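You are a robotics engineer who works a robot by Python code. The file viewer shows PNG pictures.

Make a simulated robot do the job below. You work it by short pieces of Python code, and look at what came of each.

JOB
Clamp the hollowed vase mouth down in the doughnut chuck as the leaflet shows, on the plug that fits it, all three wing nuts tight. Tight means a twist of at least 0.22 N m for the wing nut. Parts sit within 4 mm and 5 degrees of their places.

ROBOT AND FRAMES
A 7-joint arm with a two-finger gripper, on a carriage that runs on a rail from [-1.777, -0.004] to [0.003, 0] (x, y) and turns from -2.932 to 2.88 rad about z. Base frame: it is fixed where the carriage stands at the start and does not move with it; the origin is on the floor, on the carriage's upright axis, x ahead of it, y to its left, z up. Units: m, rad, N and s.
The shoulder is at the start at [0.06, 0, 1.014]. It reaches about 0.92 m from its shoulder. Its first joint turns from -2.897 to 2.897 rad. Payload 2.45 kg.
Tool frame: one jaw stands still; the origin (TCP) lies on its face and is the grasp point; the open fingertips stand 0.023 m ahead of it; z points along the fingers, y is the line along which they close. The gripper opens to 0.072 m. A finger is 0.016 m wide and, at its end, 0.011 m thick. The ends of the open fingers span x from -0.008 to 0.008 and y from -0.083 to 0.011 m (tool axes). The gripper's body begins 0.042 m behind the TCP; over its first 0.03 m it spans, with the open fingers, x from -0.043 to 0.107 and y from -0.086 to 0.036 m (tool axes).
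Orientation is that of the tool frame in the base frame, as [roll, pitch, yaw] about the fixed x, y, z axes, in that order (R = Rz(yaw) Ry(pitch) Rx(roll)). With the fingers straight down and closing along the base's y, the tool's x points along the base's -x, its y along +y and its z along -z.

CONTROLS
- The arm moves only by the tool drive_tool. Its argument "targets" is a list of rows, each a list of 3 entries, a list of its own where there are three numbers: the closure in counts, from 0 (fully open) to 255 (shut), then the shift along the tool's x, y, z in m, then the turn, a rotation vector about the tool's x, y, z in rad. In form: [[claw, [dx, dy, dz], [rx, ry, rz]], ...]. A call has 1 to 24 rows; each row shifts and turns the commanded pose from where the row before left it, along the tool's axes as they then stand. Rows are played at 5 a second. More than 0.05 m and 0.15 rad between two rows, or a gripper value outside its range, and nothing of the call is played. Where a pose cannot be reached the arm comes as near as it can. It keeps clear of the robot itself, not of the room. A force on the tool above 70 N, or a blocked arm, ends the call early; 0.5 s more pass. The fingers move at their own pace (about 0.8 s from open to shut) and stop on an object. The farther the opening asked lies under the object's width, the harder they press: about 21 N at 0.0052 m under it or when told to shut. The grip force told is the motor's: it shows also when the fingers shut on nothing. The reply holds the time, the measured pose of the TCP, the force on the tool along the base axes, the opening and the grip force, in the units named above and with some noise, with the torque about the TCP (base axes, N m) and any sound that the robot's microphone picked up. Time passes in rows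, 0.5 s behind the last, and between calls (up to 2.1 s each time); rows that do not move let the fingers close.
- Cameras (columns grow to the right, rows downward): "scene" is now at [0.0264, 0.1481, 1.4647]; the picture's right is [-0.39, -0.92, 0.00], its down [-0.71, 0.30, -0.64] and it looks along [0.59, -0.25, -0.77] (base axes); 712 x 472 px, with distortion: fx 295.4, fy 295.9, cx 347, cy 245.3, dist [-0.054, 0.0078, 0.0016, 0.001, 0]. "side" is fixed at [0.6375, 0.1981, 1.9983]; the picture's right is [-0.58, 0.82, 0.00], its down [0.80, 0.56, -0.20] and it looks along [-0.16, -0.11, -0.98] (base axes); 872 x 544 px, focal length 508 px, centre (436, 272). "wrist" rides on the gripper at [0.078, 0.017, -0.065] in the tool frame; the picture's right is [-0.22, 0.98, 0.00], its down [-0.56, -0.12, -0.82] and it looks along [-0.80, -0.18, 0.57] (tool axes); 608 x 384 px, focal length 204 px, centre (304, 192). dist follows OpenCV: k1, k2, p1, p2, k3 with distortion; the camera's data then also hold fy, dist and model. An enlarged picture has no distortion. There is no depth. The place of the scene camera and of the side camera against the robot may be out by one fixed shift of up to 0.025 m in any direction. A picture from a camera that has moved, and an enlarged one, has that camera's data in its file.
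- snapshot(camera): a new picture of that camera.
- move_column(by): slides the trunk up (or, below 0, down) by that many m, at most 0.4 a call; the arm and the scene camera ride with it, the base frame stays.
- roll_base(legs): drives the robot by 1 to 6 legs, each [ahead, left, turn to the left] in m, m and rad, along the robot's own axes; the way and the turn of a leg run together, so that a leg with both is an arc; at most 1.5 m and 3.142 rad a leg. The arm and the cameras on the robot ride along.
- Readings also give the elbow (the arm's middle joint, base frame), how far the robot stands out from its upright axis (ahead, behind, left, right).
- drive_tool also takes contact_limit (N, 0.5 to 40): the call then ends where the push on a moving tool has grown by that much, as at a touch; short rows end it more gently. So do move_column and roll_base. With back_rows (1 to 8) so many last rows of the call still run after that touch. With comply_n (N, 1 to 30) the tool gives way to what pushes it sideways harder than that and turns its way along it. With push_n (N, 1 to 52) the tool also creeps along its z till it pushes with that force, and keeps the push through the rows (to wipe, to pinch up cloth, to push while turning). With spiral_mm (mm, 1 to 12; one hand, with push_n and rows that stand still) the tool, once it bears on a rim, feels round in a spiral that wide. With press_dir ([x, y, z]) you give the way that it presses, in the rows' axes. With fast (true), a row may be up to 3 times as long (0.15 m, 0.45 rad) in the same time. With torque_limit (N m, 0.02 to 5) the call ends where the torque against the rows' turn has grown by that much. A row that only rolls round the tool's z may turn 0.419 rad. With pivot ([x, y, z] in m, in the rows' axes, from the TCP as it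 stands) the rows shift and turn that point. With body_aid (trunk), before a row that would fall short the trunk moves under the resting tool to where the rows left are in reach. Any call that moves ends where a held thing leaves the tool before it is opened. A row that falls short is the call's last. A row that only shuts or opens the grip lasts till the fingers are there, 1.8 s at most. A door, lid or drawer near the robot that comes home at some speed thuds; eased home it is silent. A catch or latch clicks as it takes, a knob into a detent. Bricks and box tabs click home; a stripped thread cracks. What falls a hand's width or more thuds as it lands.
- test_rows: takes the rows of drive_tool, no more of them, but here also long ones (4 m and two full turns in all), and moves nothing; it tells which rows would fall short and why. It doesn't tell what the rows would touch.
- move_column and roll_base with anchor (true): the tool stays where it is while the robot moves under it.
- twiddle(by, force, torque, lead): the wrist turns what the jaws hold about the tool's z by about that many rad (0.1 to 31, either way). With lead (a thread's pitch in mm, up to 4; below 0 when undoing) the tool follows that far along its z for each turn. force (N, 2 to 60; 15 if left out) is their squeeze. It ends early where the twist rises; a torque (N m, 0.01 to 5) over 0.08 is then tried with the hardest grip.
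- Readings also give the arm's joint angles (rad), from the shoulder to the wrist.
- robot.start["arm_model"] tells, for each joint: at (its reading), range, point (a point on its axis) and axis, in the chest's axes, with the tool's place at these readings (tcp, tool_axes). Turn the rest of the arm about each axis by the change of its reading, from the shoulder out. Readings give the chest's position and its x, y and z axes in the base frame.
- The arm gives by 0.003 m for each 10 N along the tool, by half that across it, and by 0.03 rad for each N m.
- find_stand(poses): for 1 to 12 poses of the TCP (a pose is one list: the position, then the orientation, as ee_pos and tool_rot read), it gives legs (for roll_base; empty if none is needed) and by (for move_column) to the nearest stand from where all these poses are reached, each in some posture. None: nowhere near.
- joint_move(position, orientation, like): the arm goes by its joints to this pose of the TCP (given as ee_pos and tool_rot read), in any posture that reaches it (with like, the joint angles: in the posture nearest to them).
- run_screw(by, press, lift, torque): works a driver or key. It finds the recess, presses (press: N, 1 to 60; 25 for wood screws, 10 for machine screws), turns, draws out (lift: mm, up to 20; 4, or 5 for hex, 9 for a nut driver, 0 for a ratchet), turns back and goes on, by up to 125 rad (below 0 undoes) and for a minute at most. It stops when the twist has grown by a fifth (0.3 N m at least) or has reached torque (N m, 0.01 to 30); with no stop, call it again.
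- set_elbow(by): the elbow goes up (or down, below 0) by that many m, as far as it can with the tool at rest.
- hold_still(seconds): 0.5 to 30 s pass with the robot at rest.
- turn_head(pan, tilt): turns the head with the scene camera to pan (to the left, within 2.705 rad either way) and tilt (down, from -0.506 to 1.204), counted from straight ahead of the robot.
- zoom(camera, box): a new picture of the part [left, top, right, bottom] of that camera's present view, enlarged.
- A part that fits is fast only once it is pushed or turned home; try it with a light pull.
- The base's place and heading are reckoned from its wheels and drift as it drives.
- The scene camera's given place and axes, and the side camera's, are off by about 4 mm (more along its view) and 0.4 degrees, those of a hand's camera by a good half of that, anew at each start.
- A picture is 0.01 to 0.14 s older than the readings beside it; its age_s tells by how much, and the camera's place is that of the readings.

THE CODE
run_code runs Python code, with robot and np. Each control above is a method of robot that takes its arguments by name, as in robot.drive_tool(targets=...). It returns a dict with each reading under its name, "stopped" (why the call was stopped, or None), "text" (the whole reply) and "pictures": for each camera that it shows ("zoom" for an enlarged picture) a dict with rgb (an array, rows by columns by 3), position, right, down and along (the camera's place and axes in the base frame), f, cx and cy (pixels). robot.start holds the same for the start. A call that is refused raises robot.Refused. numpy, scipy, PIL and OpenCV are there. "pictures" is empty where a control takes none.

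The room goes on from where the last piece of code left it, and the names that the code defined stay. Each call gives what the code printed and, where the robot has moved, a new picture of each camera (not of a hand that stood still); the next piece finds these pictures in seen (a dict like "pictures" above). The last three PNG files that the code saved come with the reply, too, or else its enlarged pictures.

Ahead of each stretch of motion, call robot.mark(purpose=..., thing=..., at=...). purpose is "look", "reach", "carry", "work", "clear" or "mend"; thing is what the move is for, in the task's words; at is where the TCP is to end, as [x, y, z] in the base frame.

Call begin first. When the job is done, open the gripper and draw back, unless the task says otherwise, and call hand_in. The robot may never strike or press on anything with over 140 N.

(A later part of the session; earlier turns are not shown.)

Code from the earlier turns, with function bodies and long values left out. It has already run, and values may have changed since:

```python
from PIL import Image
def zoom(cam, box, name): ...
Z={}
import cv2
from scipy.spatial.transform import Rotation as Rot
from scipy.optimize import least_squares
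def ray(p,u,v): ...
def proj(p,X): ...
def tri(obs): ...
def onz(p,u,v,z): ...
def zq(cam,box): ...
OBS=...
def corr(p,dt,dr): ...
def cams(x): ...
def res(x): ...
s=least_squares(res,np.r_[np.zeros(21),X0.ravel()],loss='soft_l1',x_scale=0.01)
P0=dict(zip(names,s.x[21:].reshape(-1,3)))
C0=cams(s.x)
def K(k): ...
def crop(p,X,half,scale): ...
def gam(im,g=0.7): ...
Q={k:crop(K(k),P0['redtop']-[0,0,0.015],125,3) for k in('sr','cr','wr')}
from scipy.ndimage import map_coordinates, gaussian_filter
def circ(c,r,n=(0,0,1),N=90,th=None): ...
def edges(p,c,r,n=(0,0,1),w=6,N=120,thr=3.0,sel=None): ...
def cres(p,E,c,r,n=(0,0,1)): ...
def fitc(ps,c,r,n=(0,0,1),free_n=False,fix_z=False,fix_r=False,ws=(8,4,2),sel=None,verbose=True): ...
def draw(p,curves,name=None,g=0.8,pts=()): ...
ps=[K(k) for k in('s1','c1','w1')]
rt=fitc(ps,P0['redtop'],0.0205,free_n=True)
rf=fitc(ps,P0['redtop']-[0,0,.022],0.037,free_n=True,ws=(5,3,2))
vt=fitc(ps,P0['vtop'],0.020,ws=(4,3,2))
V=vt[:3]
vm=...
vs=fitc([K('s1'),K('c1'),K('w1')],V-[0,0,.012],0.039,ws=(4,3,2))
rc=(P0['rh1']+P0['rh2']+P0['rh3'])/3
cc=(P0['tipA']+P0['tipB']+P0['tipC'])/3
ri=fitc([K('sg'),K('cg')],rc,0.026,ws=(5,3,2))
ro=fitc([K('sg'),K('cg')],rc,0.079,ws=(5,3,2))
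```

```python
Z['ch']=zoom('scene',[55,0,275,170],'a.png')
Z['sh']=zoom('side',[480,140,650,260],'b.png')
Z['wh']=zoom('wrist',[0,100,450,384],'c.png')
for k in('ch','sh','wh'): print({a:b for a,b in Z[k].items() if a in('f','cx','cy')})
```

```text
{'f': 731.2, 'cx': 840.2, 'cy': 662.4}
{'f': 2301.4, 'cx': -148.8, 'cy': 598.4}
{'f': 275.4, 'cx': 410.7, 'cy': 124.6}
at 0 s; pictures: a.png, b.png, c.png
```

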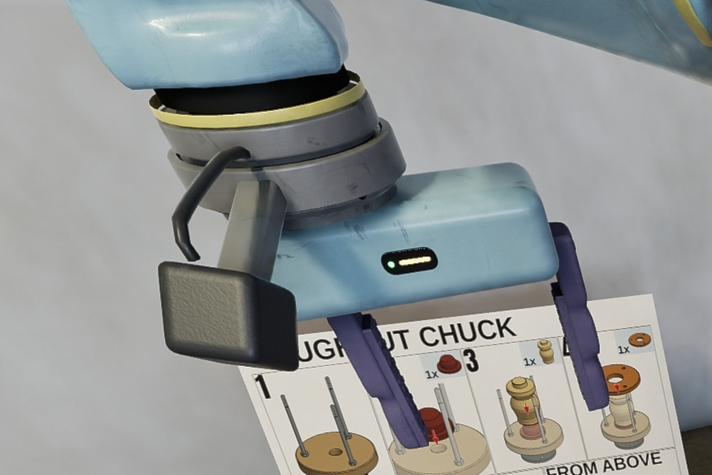

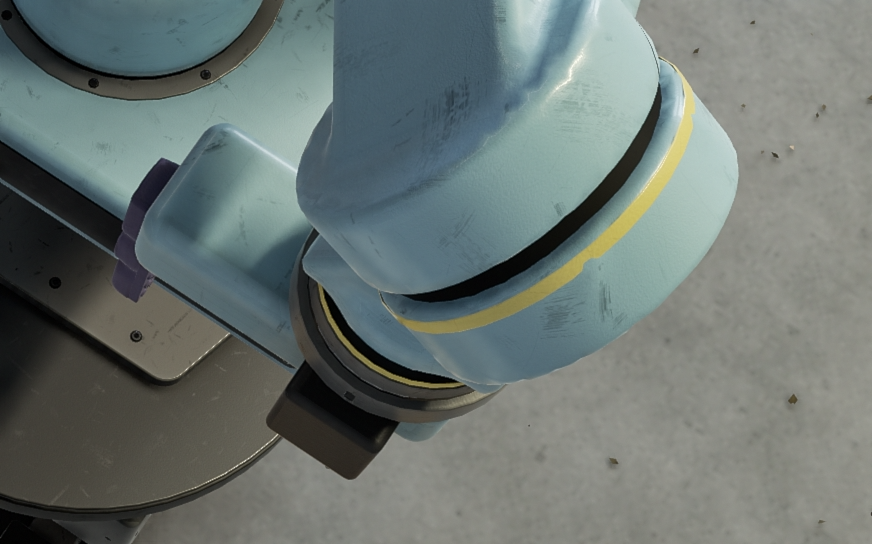

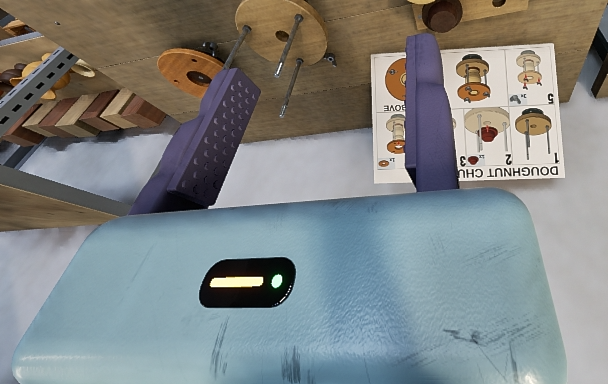

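```python
def Rof(rpy): return Rot.from_euler('xyz',rpy).as_matrix()
def rpyof(R): return Rot.from_matrix(R).as_euler('xyz')
p0=np.array(robot.start['ee_pos']);R0=Rof(robot.start['tool_rot'])
X,e=tri([(K('ch'),391,265),(K('wh'),276,282)]);print(R0.T@(X-p0),e)
w=robot.start['pictures']['wrist'];print(R0.T@(w['position']-p0),[R0.T@w[k] for k in('right','down','along')])
def boxe(lo,hi,n=25):
    out=[]
    for ax in range(3):
        o=[i for i in range(3) if i!=ax]
        for a in(lo,hi):
            for b in(lo,hi):
                P=np.zeros((n,3));P[:,ax]=np.linspace(lo[ax],hi[ax],n);P[:,o[0]]=a[o[0]];P[:,o[1]]=b[o[1]];out.append(P)
    return np.vstack(out)
M=[boxe([-.03,-.08,-.074],[.03,.036,-.042]),boxe([-.008,0,.0],[.008,.011,.023],6),boxe([-.008,-.083,.0],[.008,-.072,.023],6),circ([0,0,-.085],.043),circ([0,0,-.11],.04),boxe([.075,0,-.09],[.107,.036,-.055],10)]
for k,n in zip(('ch','sh','wh'),'abc'): draw(K(k),[m@R0.T+p0 for m in M],n+'.png',g=1)
```

```text
[ 0.0316 -0.0198 -0.0594] [0.00038336652622490084, 0.00038336652622529983]
[ 0.0801  0.0149 -0.0647] [array([-0.2162,  0.9764, -0.0011]), array([-0.5599, -0.1249, -0.8192]), array([-0.7999, -0.1765,  0.5735])]
at 0 s; pictures: a.png, b.png, c.png
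```

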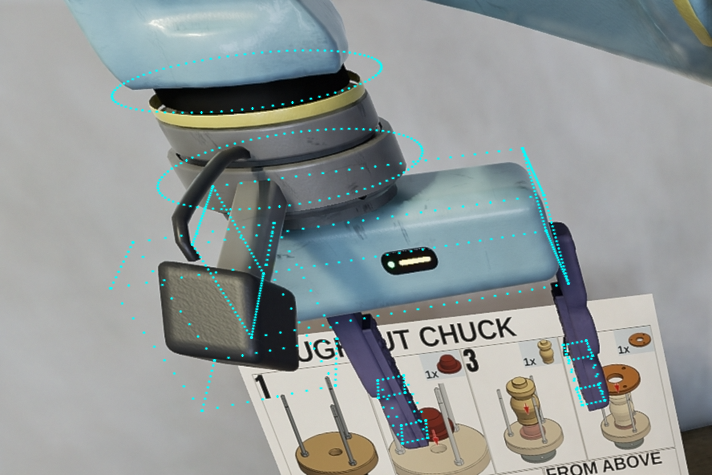

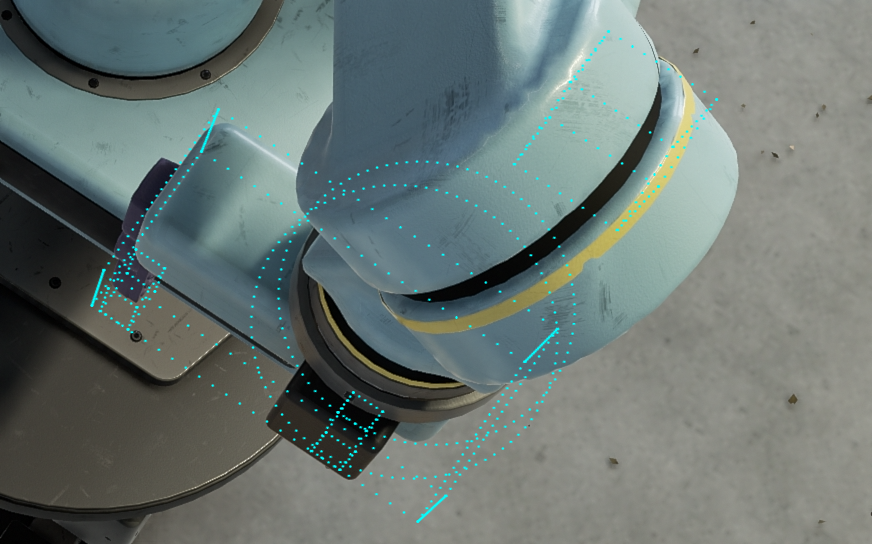

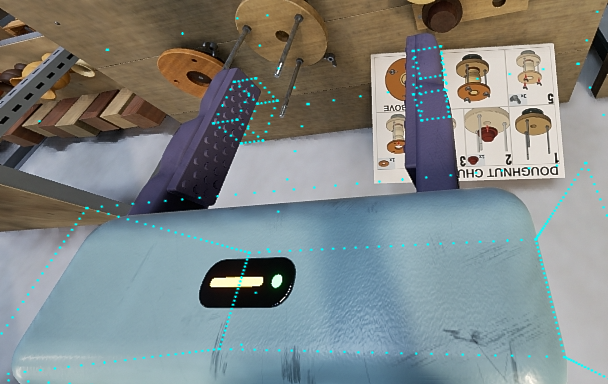

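```python
Z['cf']=zoom('scene',[145,85,265,168],'a.png')
Z['sf']=zoom('side',[488,160,590,250],'b.png')
Z['wf']=zoom('wrist',[130,110,350,250],'c.png')
for k,n in zip(('cf','sf','wf'),'abc'): Image.fromarray(cv2.resize(gam(Z[k]['rgb'],.6),None,fx=2,fy=2,interpolation=cv2.INTER_CUBIC)).save(n+'.png')
```

```text
at 0 s; pictures: a.png, b.png, c.png
```

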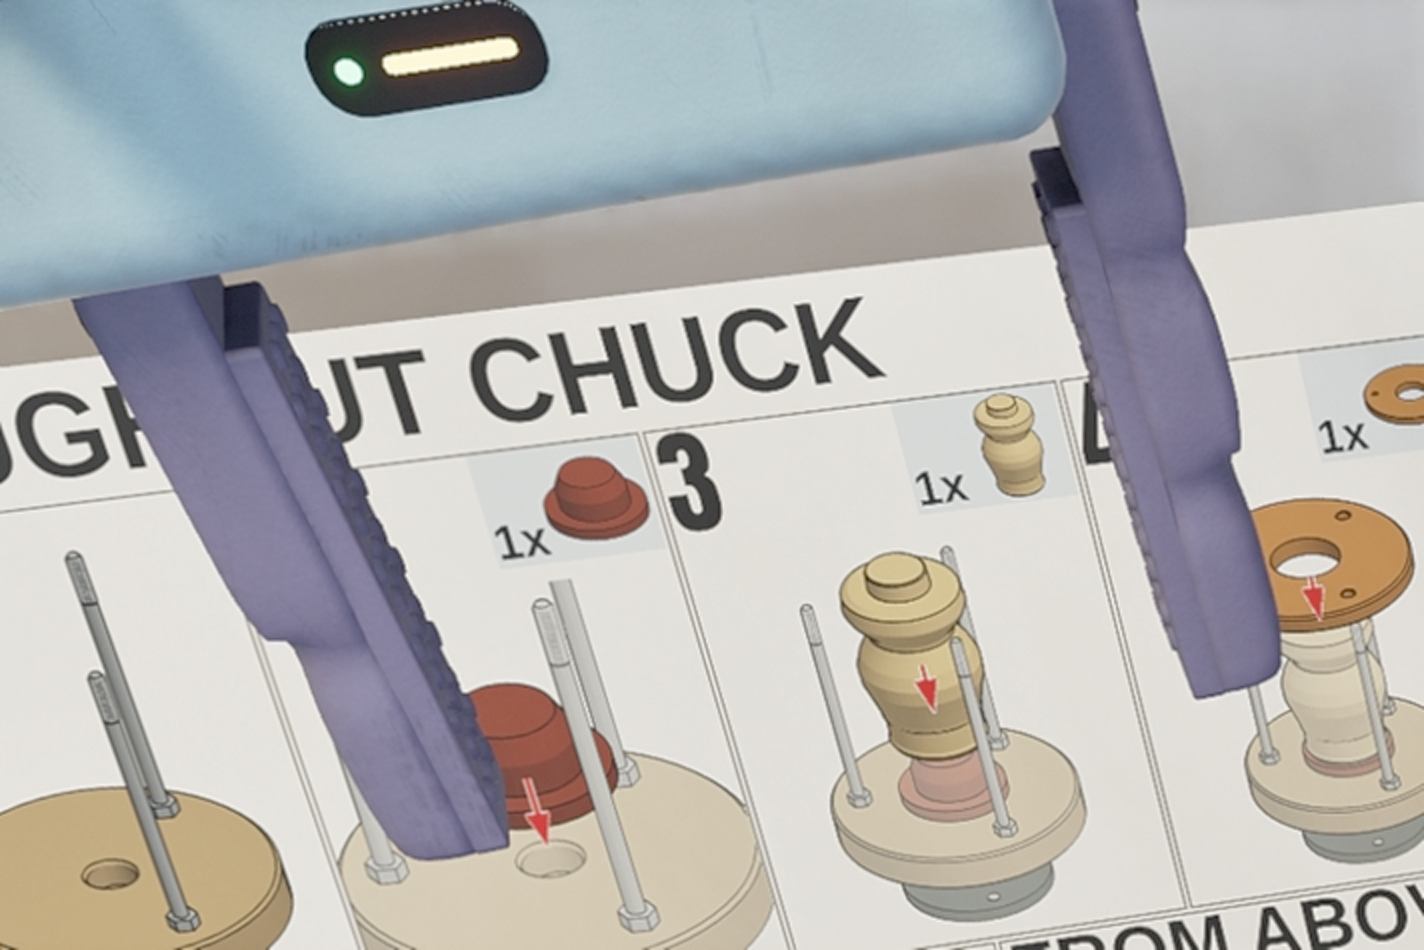

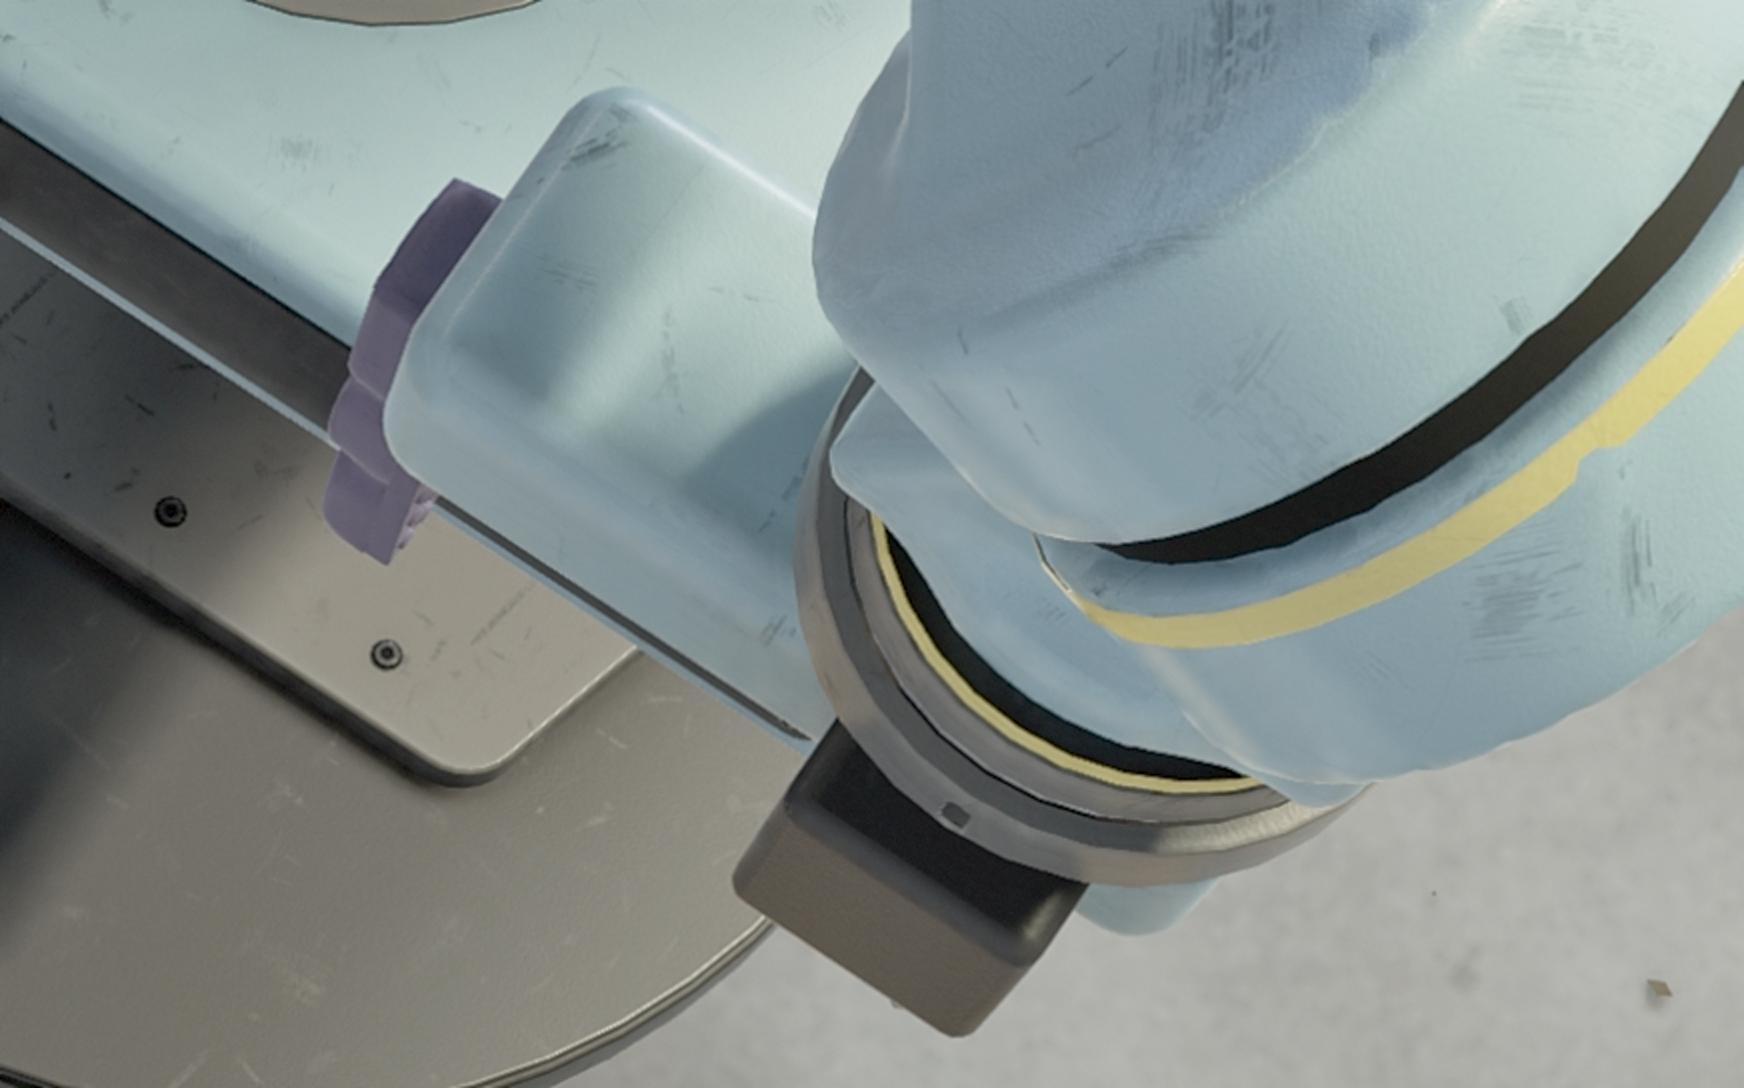

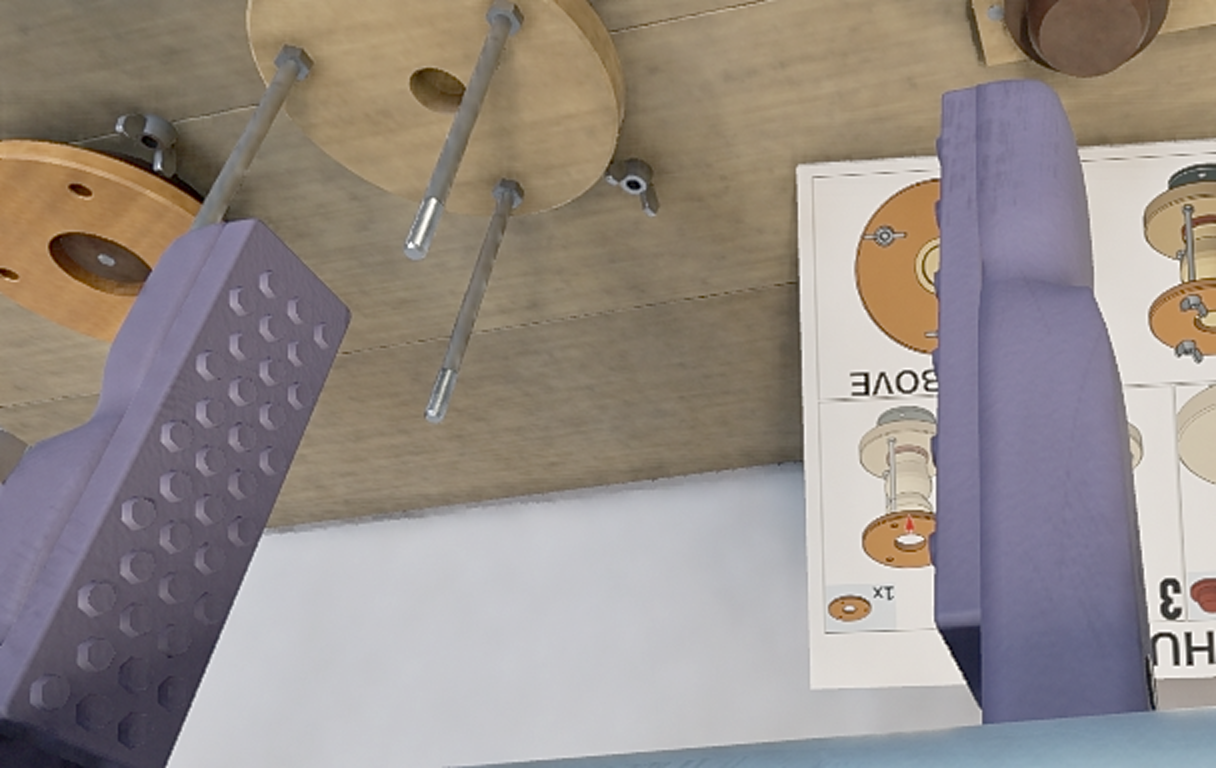

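```python
h=lambda u:(u+.5)/2-.5
# pad corners: (sx, finger, end)
FOBS=[((1,0,1),'cf',509,847),((1,0,1),'wf',942,93),((1,0,0),'cf',261,346),((1,0,0),'wf',937,627),
((1,1,1),'cf',1195,697),((1,1,1),'wf',257,220),((-1,1,1),'wf',351,312),((-1,1,1),'sf',389,565),
((1,1,0),'cf',1052,210),((1,1,0),'wf',5,718),((-1,0,0),'cf',261,282),((-1,1,0),'cf',1031,152)]
def padpt(k,g): return np.array([k[0]*g[0], (g[1] if k[1]==0 else -0.0722-g[1]), (g[2] if k[2] else g[3])])
OBS['led']=[('cf',h(349),h(72)),('wh',276,282)]
names=list(OBS)
def res2(x):
    r=list(res(x[7:]));C=cams(x[7:]);g=x[:4];Rt=Rot.from_rotvec(x[4:7]).as_matrix()@R0
    for k,c,u,v in FOBS:
        r+=list((proj(corr(Z[c],*C[c[0]]),p0+Rt@padpt(k,g))[0]-[h(u),h(v)])/1.0)
    r+=[(g[0]-.008)/.0005,(g[1]-.0003)/.0004,(g[2]-.0228)/.0003,(g[3]+.023)/.005]+list(x[4:7]/.002)
    return np.array(r)
X0=np.array([tri([(K(k),u,v) for k,u,v in OBS[n]])[0] for n in names])
s2=least_squares(res2,np.r_[.008,0,.023,-.023,0,0,0,s.x[:21],X0.ravel()],loss='soft_l1',f_scale=2,x_scale=0.01)
print(s2.cost,s2.x[:7],s2.x[7:28].reshape(-1,3)); print(s2.fun[-31:])
P1=dict(zip(names,s2.x[28:].reshape(-1,3)));C1=cams(s2.x[7:])
for n in names: print(n,P1[n],P1[n]-P0[n])
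Rt=Rot.from_rotvec(s2.x[4:7]).as_matrix()@R0
wc=corr(w,*C1['w']);print(Rt.T@(wc['position']-p0),[Rt.T@wc[k] for k in('right','down','along')]);print(Rt.T@(P1['led']-p0))
```

```text
25.61520437513922 [ 0.0074  0.0007  0.0228 -0.0315  0.0004  0.001   0.0004] [[-0.0125  0.0097 -0.0052]
 [ 0.0008 -0.0016 -0.0009]
 [ 0.0041 -0.0009 -0.0027]
 [-0.0011  0.0018  0.0008]
 [ 0.0032  0.0028 -0.0019]
 [ 0.0082  0.0014 -0.0009]
 [-0.0015 -0.0025  0.0025]]
[ 0.8869 -0.6152  0.7506  0.6738  0.3511  0.8108 -0.1482 -0.1098  0.4409  0.7633  0.3574 -0.1329 -0.5995  0.2339  0.158   0.1452  0.1154 -0.0868 -0.159
 -0.4173 -0.6119 -0.357  -0.9449 -0.5198 -1.2249  0.9803 -0.0172 -1.7037  0.1855  0.5131  0.1833]
tipA [ 0.5397 -0.1315  1.0568] [ 0.0085  0.0012 -0.0003]
tipB [ 0.5396 -0.0242  1.0568] [ 0.0086  0.0012 -0.0003]
tipC [ 0.6324 -0.0776  1.0567] [ 0.0086  0.0011 -0.0003]
hole [ 0.5703 -0.0781  0.9081] [ 0.0087  0.0011 -0.0003]
n1 [ 0.4545 -0.1919  0.8512] [ 0.0086  0.0011 -0.0004]
n3 [ 0.6901 -0.0463  0.8512] [ 0.0088  0.001  -0.0004]
n2 [ 0.6016 -0.2973  0.8513] [ 0.0087  0.0009 -0.0004]
rh1 [ 0.5998 -0.3224  0.8874] [ 0.0086  0.001  -0.0002]
rh2 [ 0.6457 -0.419   0.8874] [ 0.0086  0.0009 -0.0002]
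rh3 [ 0.7067 -0.3312  0.8873] [ 0.0086  0.0009 -0.0002]
rscrew [ 0.6512 -0.3579  0.8835] [ 0.0086  0.0009 -0.0002]
rack1 [0.6204 0.1821 0.8572] [ 0.009   0.0011 -0.0005]
rack2 [0.6202 0.3819 0.8571] [ 0.0091  0.0012 -0.0005]
rackhole [0.6202 0.3371 0.8566] [ 0.0091  0.0012 -0.0005]
tscrew [0.4799 0.482  0.839 ] [ 0.0091  0.0013 -0.0007]
tcorner [0.4007 0.5514 0.8384] [ 0.0091  0.0013 -0.0007]
tseam [0.6005 0.5518 0.8385] [ 0.0092  0.0012 -0.0006]
vtop [0.4995 0.207  0.964 ] [ 0.0088  0.0013 -0.0006]
redtop [0.489  0.3164 0.883 ] [ 0.009   0.0013 -0.0006]
darktop [0.6203 0.2272 0.8852] [ 0.009   0.0012 -0.0004]
Ltr [0.8539 0.0276 1.1027] [ 0.0087  0.001  -0.0001]
Lbr [0.7026 0.0495 0.8443] [ 0.0089  0.001  -0.0003]
Lbl [0.7604 0.4642 0.8443] [ 0.0092  0.0011 -0.0003]
Ln [0.7312 0.0951 0.8831] [ 0.0089  0.001  -0.0003]
Traceback (most recent call last):
  File "code13", line 20, in <module>
    for n in names: print(n,P1[n],P1[n]-P0[n])
                                        ~~^^^
KeyError: 'led'
at 0 s; pictures: none, as the robot has not moved
```

```python
for i in range(4):
    r=robot.hold_still(seconds=0.5)
    p=robot.snapshot(camera='wrist')['pictures']['wrist']
    R=Rof(r['tool_rot'])
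    print(r['t'],r['ee_pos'],r['tool_rot'],r['wrist_force'],r['wrist_torque'],r['opening'],r['robot x, y, heading'],r['chest position'],r['joint angles'])
    print('   ',p['position'],p['along'],R.T@(p['position']-r['ee_pos']))
print(r['text'])
```

```text
0.5 [0.3648, 0.2194, 1.288] [-3.141, 0.001, -3.142] [0.3, 0.5, -0.3] [0.0, -0.02, 0.02] 0.0722 [-0.0018, 0.0002, 0.001] [-0.0002, -0.0005, 1.0142] [-0.663, 0.037, -0.044, 1.491, -0.648, 1.976, -0.028]
    [0.2846 0.2344 1.3527] [ 0.8004 -0.1772 -0.5727] [ 0.0801  0.0149 -0.0648]
1.0 [0.3647, 0.2194, 1.288] [-3.141, 0.001, -3.142] [-0.1, -0.2, 0.9] [0.0, -0.02, -0.03] 0.0722 [-0.0018, 0.0002, 0.001] [-0.0002, -0.0005, 1.0142] [-0.663, 0.037, -0.044, 1.491, -0.648, 1.976, -0.028]
    [0.2845 0.2344 1.3527] [ 0.8004 -0.1772 -0.5726] [ 0.0801  0.0149 -0.0648]
1.5 [0.3647, 0.2194, 1.288] [-3.141, 0.001, -3.142] [-0.3, -0.4, 0.3] [0.0, 0.05, 0.01] 0.0722 [-0.0018, 0.0002, 0.001] [-0.0002, -0.0005, 1.0142] [-0.663, 0.037, -0.044, 1.491, -0.648, 1.976, -0.028]
    [0.2845 0.2344 1.3527] [ 0.8005 -0.1772 -0.5726] [ 0.0801  0.0149 -0.0648]
2.0 [0.3647, 0.2194, 1.2881] [-3.141, 0.001, -3.142] [0.2, 0.2, -0.5] [0.02, 0.01, -0.01] 0.0722 [-0.0018, 0.0002, 0.001] [-0.0002, -0.0005, 1.0142] [-0.663, 0.037, -0.044, 1.491, -0.648, 1.976, -0.028]
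    [0.2845 0.2344 1.3527] [ 0.8005 -0.1772 -0.5726] [ 0.0801  0.0149 -0.0647]
t: 2.0
ee_pos: [0.3647, 0.2194, 1.2881]
tool_rot: [-3.141, 0.001, -3.142]
wrist_force: [0.2, 0.2, -0.5]
mean force: [0.06, 0.36, -0.19]
wrist_torque: [0.02, 0.01, -0.01]
opening: 0.0722
gripper_force: 0.1
joint angles: [-0.663, 0.037, -0.044, 1.491, -0.648, 1.976, -0.028]
elbow: [0.1008, 0.0307, 1.4211]
trunk travel left (down, up): [-0.497, 0.093]
robot x, y, heading: [-0.0018, 0.0002, 0.001]
stands out: [0.419, 1.988, 0.278, 0.218]
chest position: [-0.0002, -0.0005, 1.0142]
chest axes: [[1.0, 0.0, 0.0], [0.0, 1.0, 0.0], [0.0, 0.0, 1.0]]
head pan, tilt: [-0.4, 0.873]
at 2 s; pictures: scene, wrist, side
```

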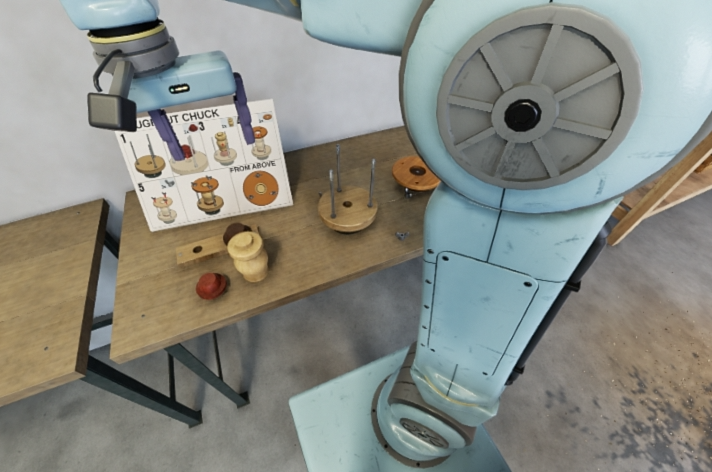

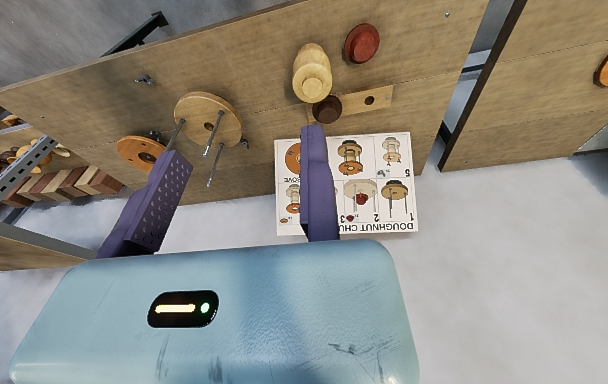

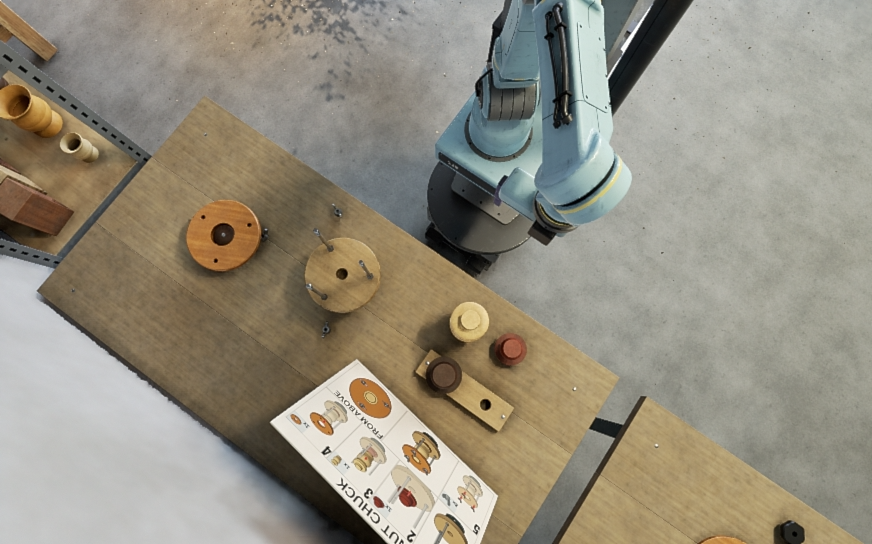

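```python
Rt=Rot.from_rotvec(s2.x[4:7]).as_matrix()@R0
wc=corr(w,*C1['w']);print(Rt.T@(wc['position']-p0),[Rt.T@wc[k] for k in('right','down','along')]);print(Rt.T@(P1['led']-p0))
C0=C1
def intool(p,u,v,ax,val):
    o,d=ray(p,u,v);o=Rt.T@(o-p0);d=Rt.T@d;return o+d*(val-o[ax])/d[ax]
for uv in [(733,885),(962,1038),(790,800),(1030,965),(836,718),(1087,885)]: print('block',intool(K('sf'),h(uv[0]),h(uv[1]),0,-.043))
M=[boxe([-.026,-.078,-.074],[.026,.034,-.042]),boxe([-.008,0,.0],[.008,.011,.023],6),boxe([-.008,-.083,.0],[.008,-.072,.023],6),circ([0,0,-.085],.039),circ([0,0,-.105],.035)]
for k,n in zip(('ch','sh','wh'),'abc'): draw(K(k),[m@Rt.T+p0 for m in M],n+'.png',g=1)
```

```text
[ 0.072   0.0164 -0.0637] [array([-0.2141,  0.9768,  0.    ]), array([-0.5573, -0.1221, -0.8213]), array([-0.8023, -0.1759,  0.5704])]
[ 0.0229 -0.0186 -0.0588]
block [-0.043  -0.0155 -0.0538]
block [-0.043   0.0145 -0.0533]
block [-0.043  -0.0155 -0.0869]
block [-0.043   0.0147 -0.0851]
block [-0.043  -0.0162 -0.1146]
block [-0.043   0.0136 -0.1141]
at 2 s; pictures: a.png, b.png, c.png
```

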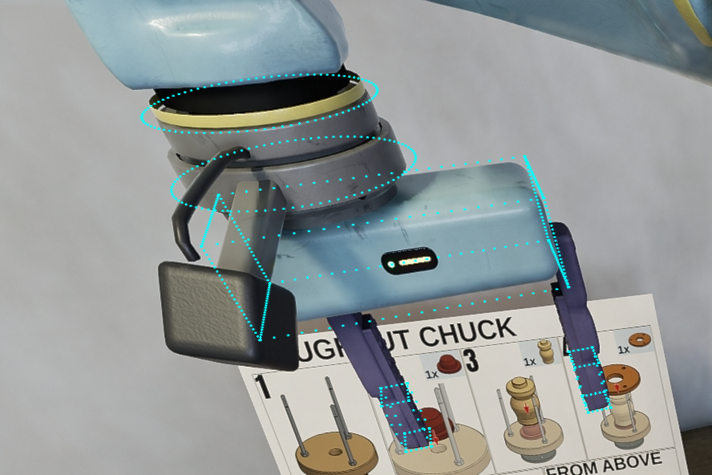

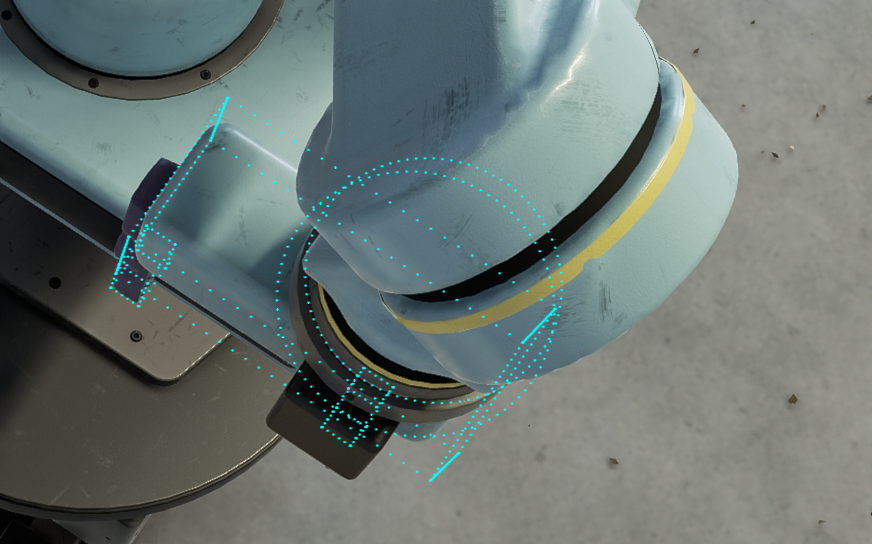

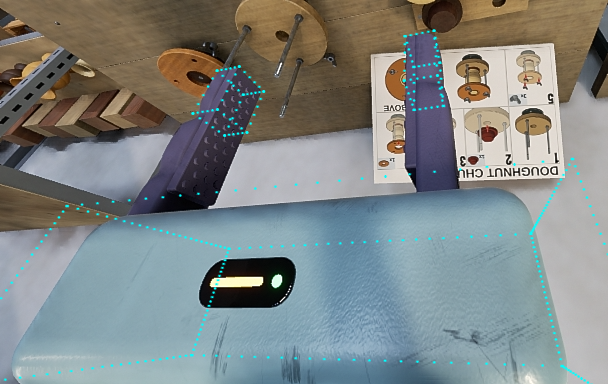

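```python
def boxs(lo,hi,d=0.003):
    g=[np.linspace(a,b,max(2,int((b-a)/d)+1)) for a,b in zip(lo,hi)]
    P=np.stack(np.meshgrid(*g,indexing='ij'),-1).reshape(-1,3)
    m=np.any(np.isclose(P,lo)|np.isclose(P,hi),axis=1);return P[m]
Rc=Rot.from_euler('z',np.arctan2(.017,.078)).as_matrix()
def hand(op):
    return np.vstack([boxs([-.023,-.077,-.075],[.023,.035,-.042]),boxs([-.043,-.016,-.088],[-.02,.016,-.05]),
     boxs([-.011,0,-.042],[.011,.015,0]),boxs([-.008,0,0],[.008,.011,.023]),boxs([-.011,-op-.015,-.05],[.011,-op,0]),boxs([-.008,-op-.011,0],[.008,-op,.023]),
     boxs([.03,-.008,-.095],[.075,.008,-.07])@Rc.T,boxs([.066,-.018,-.1],[.107,.018,-.05])@Rc.T]
     +[circ([0,0,z],.038) for z in np.arange(-.11,-.074,.004)]+[circ([0,0,z],.046) for z in np.arange(-.15,-.112,.004)])
Rdown=np.diag([-1.,1,-1])
def ori(yaw,pitch=0): return Rot.from_euler('z',yaw,degrees=True).as_matrix()@Rdown@Rot.from_euler('y',pitch,degrees=True).as_matrix()
tips=np.array([P1[k] for k in('tipA','tipB','tipC')]);cc=tips.mean(0)
H=hand(.049)
def clear_bolts(P):
    dz=np.maximum(P[:,2]-cc[2],0)
    return min(np.hypot(np.maximum(np.linalg.norm(P[:,:2]-t[:2],axis=1)-.004,0),dz).min() for t in tips)
for pitch in(-12,-8,-4,0,4,8,12):
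    row=[]
    for yaw in range(-70,71,10):
        R=ori(yaw,pitch);p=np.r_[cc[:2],0.926]-R@[0,-.0245,.016]
        row.append(clear_bolts(H@R.T+p)*1000)
    print(pitch,np.round(row,1),ori(0,pitch)[:,2])
def rows_to(p,R,poses,claws):
    rows=[]
    for (q,S),c in zip(poses,claws):
        rows.append([int(round(c)),(R.T@(q-p)).tolist(),Rot.from_matrix(R.T@S).as_rotvec().tolist()]);p,R=q,S
    return rows
ST=r
def cur(): return np.array(ST['ee_pos']),Rof(ST['tool_rot'])
def test(poses):
    p,R=cur();return robot.test_rows(targets=rows_to(p,R,[(np.array(a,float),b) for a,b in poses],[0]*len(poses)))['text']
print(test([([.49,.34,.95],ori(0)),([.49,.34,.885],ori(0)),([.49,.34,1.13],ori(0)),([.57,-.05,1.13],ori(0)),([.57,-.05,.94],ori(0)),([.57,-.05,1.13],ori(0)),([.65,-.38,1.13],ori(25)),([.65,-.38,.9],ori(25))]))
```

```text
-12 [0. 0. 0. 0. 0. 0. 0. 0. 0. 0. 0. 0. 0. 0. 0.] [ 0.2079  0.     -0.9781]
-8 [2.4 0.2 0.  0.  0.  0.  0.  0.  0.  0.  0.  0.  2.6 0.2 0. ] [ 0.1392  0.     -0.9903]
-4 [0.  1.5 2.2 0.  0.  0.  0.  0.  0.  0.  0.  0.  0.  1.5 2.1] [ 0.0698  0.     -0.9976]
0 [0.  0.  0.  0.1 0.  0.  0.  0.  0.  0.  0.  0.  0.  0.  0. ] [ 0.  0. -1.]
4 [0.  0.  0.  0.  0.  0.  0.2 1.5 0.  0.  0.  0.  0.  0.  0. ] [-0.0698  0.     -0.9976]
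8 [0.  0.  0.  0.  0.  0.  0.  0.  2.6 0.  0.  0.  0.  0.  0. ] [-0.1392  0.     -0.9903]
12 [0. 0. 0. 0. 0. 0. 0. 0. 0. 0. 0. 0. 0. 0. 0.] [-0.2079  0.     -0.9781]
would fall short: row 7, 8 (row 7: the arm is stretched; short by 0.042 m and 0.052 rad; another posture of the arm reaches the last pose; with body_aid the robot looks for a place from which the rows are in reach)
at 2 s; pictures: scene, wrist, side
```

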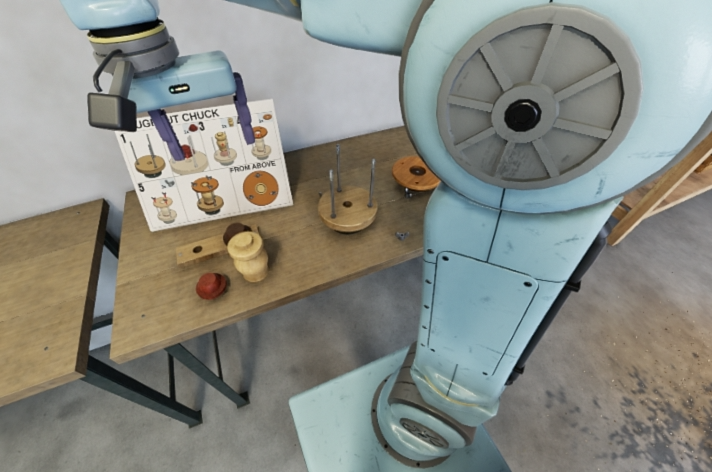

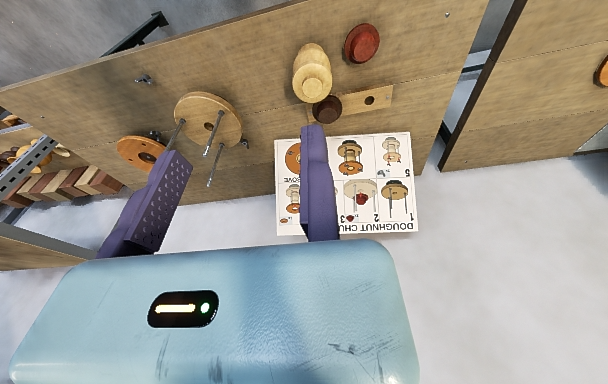

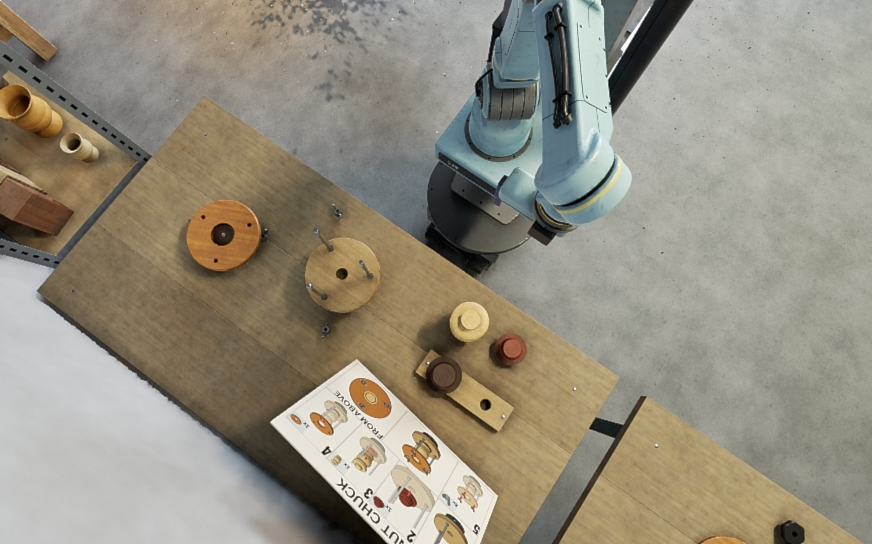

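```python
cp=Rt.T@(wc['position']-p0);CA=np.stack([Rt.T@wc[k] for k in('right','down','along')],1)
Z['ck']=zq('scene',[60,0,200,140])
pk=K('ck')
uv=np.array([(159,261),(259,277),(263,365),(166,349)])
def f(x):
    P=np.array([[x[0],x[1],x[2]],[-x[0],x[1],x[2]],[-x[0],-x[1],x[2]],[x[0],-x[1],x[2]]])+[x[3],x[4],0]
    return np.r_[(proj(K('ch'),(P@CA.T+cp)@Rt.T+p0)-uv).ravel(),x[3]/.001,x[4]/.001]
sc=least_squares(f,[.016,.016,-.03,0,0]);print(sc.x,sc.fun)
a,b,d,ox,oy=sc.x
cb=(boxe([-a,-b,d],[a,b,0],10)+[ox,oy,0])@CA.T+cp;print(cb.min(0),cb.max(0))
M=[cb,boxe([-.022,-.076,-.074],[.022,.033,-.044]),circ([0,0,-.083],.036,N=50),circ([0,0,-.092],.036,N=50),circ([0,0,-.108],.032,N=50),circ([0,0,-.118],.034,N=50),circ([0,0,-.13],.036,N=50)]
for k,n in zip(('ck','sf'),'ab'): draw(K(k),[m@Rt.T+p0 for m in M],n+'.png',g=.8)
```

```text
[ 0.0125  0.0105 -0.0262  0.0004 -0.001 ] [ -8.9751  14.637  -10.8726  -8.7007   9.2518 -15.5083  11.2176   8.7729   0.4173  -0.9949]
[ 0.064   0.0034 -0.0865] [ 0.1021  0.035  -0.0542]
at 2 s; pictures: a.png, b.png
```

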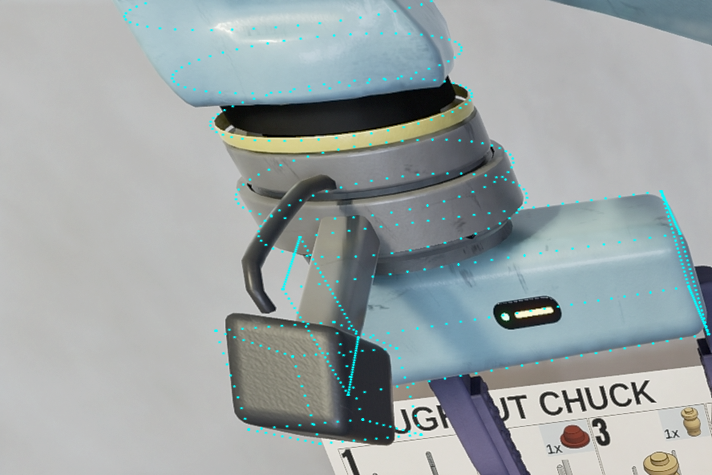

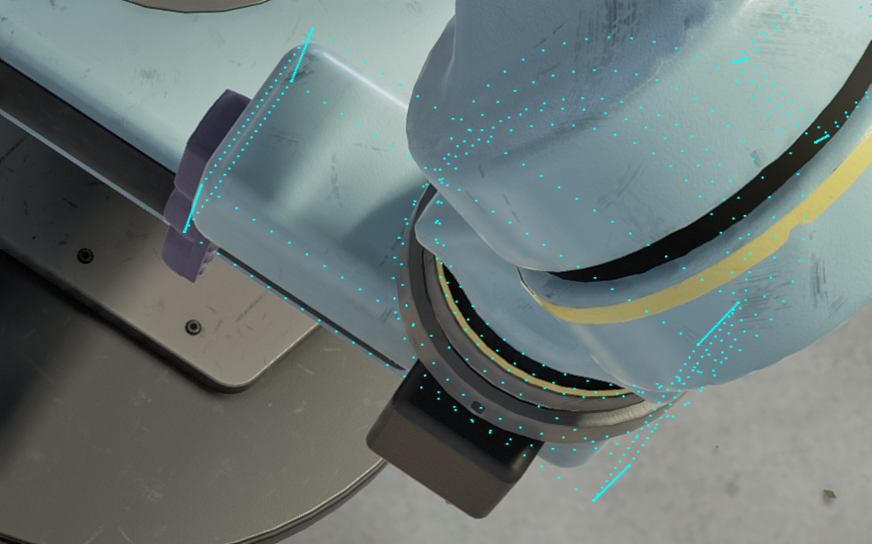

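```python
def rbox(lo,hi,r,d=0.003):
    lo=np.array(lo);hi=np.array(hi);P=boxs(lo,hi,d);C=np.clip(P,lo+r,hi-r);D=P-C
    return C+r*D/np.linalg.norm(D,axis=1)[:,None]
def handparts(op):
    return dict(body=rbox([-.0225,-.076,-.075],[.0225,.035,-.042],.003),block=boxs([-.043,-.016,-.088],[-.02,.016,-.05]),
     f1=np.vstack([boxs([-.010,0,-.042],[.010,.014,0.003]),boxs([-.008,0,0],[.008,.011,.023])]),
     f2=np.vstack([boxs([-.010,-op-.014,-.05],[.010,-op,0.003]),boxs([-.008,-op-.011,0],[.008,-op,.023])]),
     brk=boxs([.03,-.007,-.093],[.085,.007,-.07])@Rc.T,cam=boxs([.070,-.014,-.093],[.109,.014,-.052])@Rc.T,
     fl=np.vstack([circ([0,0,z],.0365,N=60) for z in np.arange(-.093,-.078,.003)]+[circ([0,0,z],.0325,N=60) for z in np.arange(-.112,-.074,.004)]),
     link=np.vstack([circ([0,0,z],.038+(-.113-z)*.5,N=60) for z in np.arange(-.17,-.1125,.003)]))
HP=handparts(.049)
def evalg(yaw,pitch,dx=0,zg=.927,tz=.016,verbose=False):
    R=ori(yaw,pitch);p=np.r_[cc[:2],zg]-R@[dx,-.0245,tz]
    d={k:clear_bolts(P@R.T+p) for k,P in HP.items()}
    if verbose: print({k:round(v*1000,1) for k,v in d.items()},'zmin',{k:round((P@R.T+p)[:,2].min(),4) for k,P in HP.items()})
    return min(d.values())*1000
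ys=list(range(-70,31,5));print('   ',ys)
for pitch in(-10,-8,-6,-4,-2,0,2,4,6,8,10):
    print(pitch,np.round([evalg(y,pitch) for y in ys],1))
for pitch in(-55,-60,-65,-70,-75,-80):
    print(pitch,np.round([evalg(y,pitch,zg=.9275) for y in ys],1))
```

```text
[-70, -65, -60, -55, -50, -45, -40, -35, -30, -25, -20, -15, -10, -5, 0, 5, 10, 15, 20, 25, 30]
-10 [4.7 2.2 0.  0.  0.  0.  0.  0.  0.  0.  0.  0.  0.  0.  0.  0.  0.  0.  0.  0.  0. ]
-8 [3.4 6.1 3.5 1.5 0.  0.  0.  0.  0.  0.  0.  0.  0.  0.  0.  0.  0.  0.  0.  0.  0. ]
-6 [1.3 6.  8.2 5.9 3.9 1.8 0.2 0.  0.  0.  0.  0.  0.  0.  0.  0.  0.  0.  0.  0.  0. ]
-4 [0.  3.8 7.2 6.3 3.1 2.3 3.1 0.  0.  0.  0.  0.  0.  0.  0.  0.  0.  0.  0.  0.  0. ]
-2 [0.  1.6 4.  4.8 3.  0.5 2.6 0.  0.  0.  0.  0.  0.6 0.  0.  0.  0.  0.  0.  0.  0. ]
0 [0.  0.  0.5 2.  2.9 0.  0.3 0.  0.  0.  0.  0.  3.  2.1 0.5 0.  0.  0.  0.  0.  0. ]
2 [0.  0.  0.  0.  0.4 0.  0.  0.1 0.  0.  0.  0.  2.1 4.7 4.1 1.9 0.  0.  0.  0.  0. ]
4 [0.  0.  0.  0.  0.  0.  0.  0.  0.  0.  0.  0.  1.2 5.4 7.2 4.  0.  0.  0.  0.  0. ]
6 [0.  0.  0.  0.  0.  0.  0.  0.  0.  0.  0.  0.  0.4 4.5 7.7 6.2 1.5 0.  0.  0.  0. ]
8 [0.  0.  0.  0.  0.  0.  0.  0.  0.  0.  0.  0.  0.  1.4 3.4 6.  3.6 0.  0.  0.  0. ]
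10 [0.  0.  0.  0.  0.  0.  0.  0.  0.  0.  0.  0.  0.  0.  0.  2.1 4.6 1.5 0.  0.  0. ]
-55 [0.  0.  0.  0.  0.  0.  0.  0.  0.  0.  0.  0.  0.  0.  0.9 0.  0.  0.  0.  0.  0. ]
-60 [0.  0.  0.  0.  0.  0.  0.  0.  0.  0.  0.  0.  0.  0.7 5.2 1.3 0.  0.  0.  0.  0. ]
-65 [0.  0.  0.  0.  0.  0.  0.  0.  0.  0.  0.  0.  0.4 4.7 9.3 5.1 0.6 0.  0.  0.  0. ]
-70 [ 0.   0.   0.   0.   0.   0.   0.   0.   0.   0.   0.   0.1  4.   8.2 11.1  8.3  4.1  0.3  0.   0.   0. ]
-75 [ 0.   0.   0.   0.   0.   0.   0.   0.   0.   0.   0.   1.2  4.9  8.2 11.1  8.3  5.1  1.4  0.   0.   0. ]
-80 [ 0.   0.   0.   0.   0.   0.   0.   0.   0.   0.   0.   1.2  4.9  8.2 11.1  8.3  5.1  1.4  0.   0.   0. ]
at 2 s; pictures: none, as the robot has not moved
```

```python
from scipy.interpolate import PchipInterpolator
from scipy.spatial.transform import Slerp
CL=0
def claw(op): return float(np.clip(255*(1-op/0.0722),0,255))
def show(r):
    print({k:r[k] for k in('t','ee_pos','tool_rot','wrist_force','mean force','wrist_torque','opening','gripper_force','joint angles','chest position','stopped') if k in r})
    known=('t:','ee_pos','tool_rot','wrist_force','mean force','wrist_torque','opening','gripper_force','joint angles','elbow','trunk travel','robot x','stands out','chest','head pan')
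    for l in r['text'].split('\n'):
        if not l.startswith(known): print('  >>',l)
def plan(wps,v=0.04,w=0.12,blend=0.04,start=None,nmin=2):
    """wps: list of (pos,R,claw). rounded corners, eased speed"""
    p,R=cur() if start is None else start
    Ps=[p]+[np.array(a[0],float) for a in wps];Rs=[R]+[a[1] for a in wps];Cs=[CL]+[a[2] for a in wps]
    L=[max(np.linalg.norm(Ps[i+1]-Ps[i])/v,Rot.from_matrix(Rs[i].T@Rs[i+1]).magnitude()/w,1e-3) for i in range(len(wps))]
    S=np.r_[0,np.cumsum(L)];T=S[-1];sl=Slerp(S,Rot.from_matrix(Rs));Ps=np.array(Ps)
    lin=lambda s:np.array([np.interp(s,S,Ps[:,k]) for k in range(3)]).T
    n=max(nmin,int(np.ceil(T+1.4)))
    sp=np.ones(n);sp[0]=sp[-1]=.45
    if n>4: sp[1]=sp[-2]=.85
    ss=np.minimum(np.cumsum(sp)/sp.sum()*T,T);out=[];cl=[]
    for s_ in ss:
        b=min(blend/v,s_,T-s_)
        out.append((lin(np.linspace(s_-b,s_+b,21)).mean(0),sl(s_).as_matrix()));cl.append(np.interp(s_,S,Cs))
    return (p,R),out,cl
def drive(rows,quiet=False,**kw):
    global ST,CL
    r=robot.drive_tool(targets=rows,**kw);ST=r;CL=rows[-1][0]
    if not quiet: show(r)
    return r
def go(wps,v=0.04,w=0.12,blend=0.04,extra=(),start=None,nmin=2,**kw):
    (p,R),out,cl=plan(wps,v,w,blend,start,nmin)
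    rows=rows_to(p,R,out,cl)+list(extra)
    assert len(rows)<=24,len(rows)
    return drive(rows,**kw)
def still(c,n=1): return [[int(round(c)),[0,0,0],[0,0,0]]]*n
w0=robot.start['pictures']['wrist'];A0=np.stack([w0[k] for k in('right','down','along')],1)
def Wc(p):
    """wrist picture with calibrated pose, from the readings"""
    q=dict(p);e,R=cur()
    q['position']=e+R@cp
    for i,k in enumerate(('right','down','along')): q[k]=R@CA[:,i]
    q['tcp']=e;q['R']=R;q['raw']={k:p[k] for k in('position','right','down','along')}
    return q
def Sc(p): return corr(p,*C0['s'])
def Cc(p): return corr(p,*C0['c'])
FIX={'wrist':Wc,'side':Sc,'scene':Cc};SZ={'wrist':(608,384),'side':(872,544),'scene':(712,472)}
def look(cam,X,rad,name=None):
    p=FIX[cam](robot.snapshot(camera=cam)['pictures'][cam]);X=np.array(X,float)
    D=X-p['position'];z=D@p['along'];x,y=D@p['right']/z,D@p['down']/z
    if 'dist' in p: r2=x*x+y*y;k=1+p['dist'][0]*r2+p['dist'][1]*r2*r2;x*=k;y*=k
    u,v=p['cx']+p['f']*x,p['cy']+p['f']*y;Wd,Hh=SZ[cam]
    hh=min(max(p['f']*rad/z,8),Hh/2);hw=hh*Wd/Hh
    u=np.clip(u,hw,Wd-hw);v=np.clip(v,hh,Hh-hh)
    q=FIX[cam](zq(cam,[int(u-hw+.5),int(v-hh+.5),int(u+hw),int(v+hh)]))
    if name: Image.fromarray(q['rgb']).save(name)
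    return q
plug=np.array([.4891,.3162,.8585])   # middle of the flange's top
Rp=ori(0.5,5.5)
g=plug+[0,0,.011]-Rp@[0,-.0245-.004,.016]
print(g)
robot.mark(purpose='reach',thing='red plug',at=g.tolist())
r=go([(g+[0,0,.13],Rp,claw(.062)),(g+[0,0,.045],Rp,claw(.062))])
Z['w5']=look('wrist',plug+[0,0,.01],.06,'a.png')
print(Z['w5']['R'].T@(Z['w5']['raw']['position']-Z['w5']['tcp']))
```

```text
[0.4904 0.3447 0.8854]
{'t': 4.9, 'ee_pos': [0.4895, 0.3427, 0.9296], 'tool_rot': [3.14, -0.098, -3.133], 'wrist_force': [0.1, 1.0, -1.5], 'wrist_torque': [0.01, 0.03, 0.03], 'opening': 0.0629, 'gripper_force': 0.1, 'joint angles': [-0.648, 0.714, 0.007, 1.578, -0.223, 1.087, 0.307], 'chest position': [-0.0003, -0.0006, 1.0142], 'stopped': None}
  >> joints allow a turn about the tool's z of: [4.538, -3.84]
[ 0.0779  0.0158 -0.0649]
at 5 s; pictures: scene, wrist, side, a.png
```

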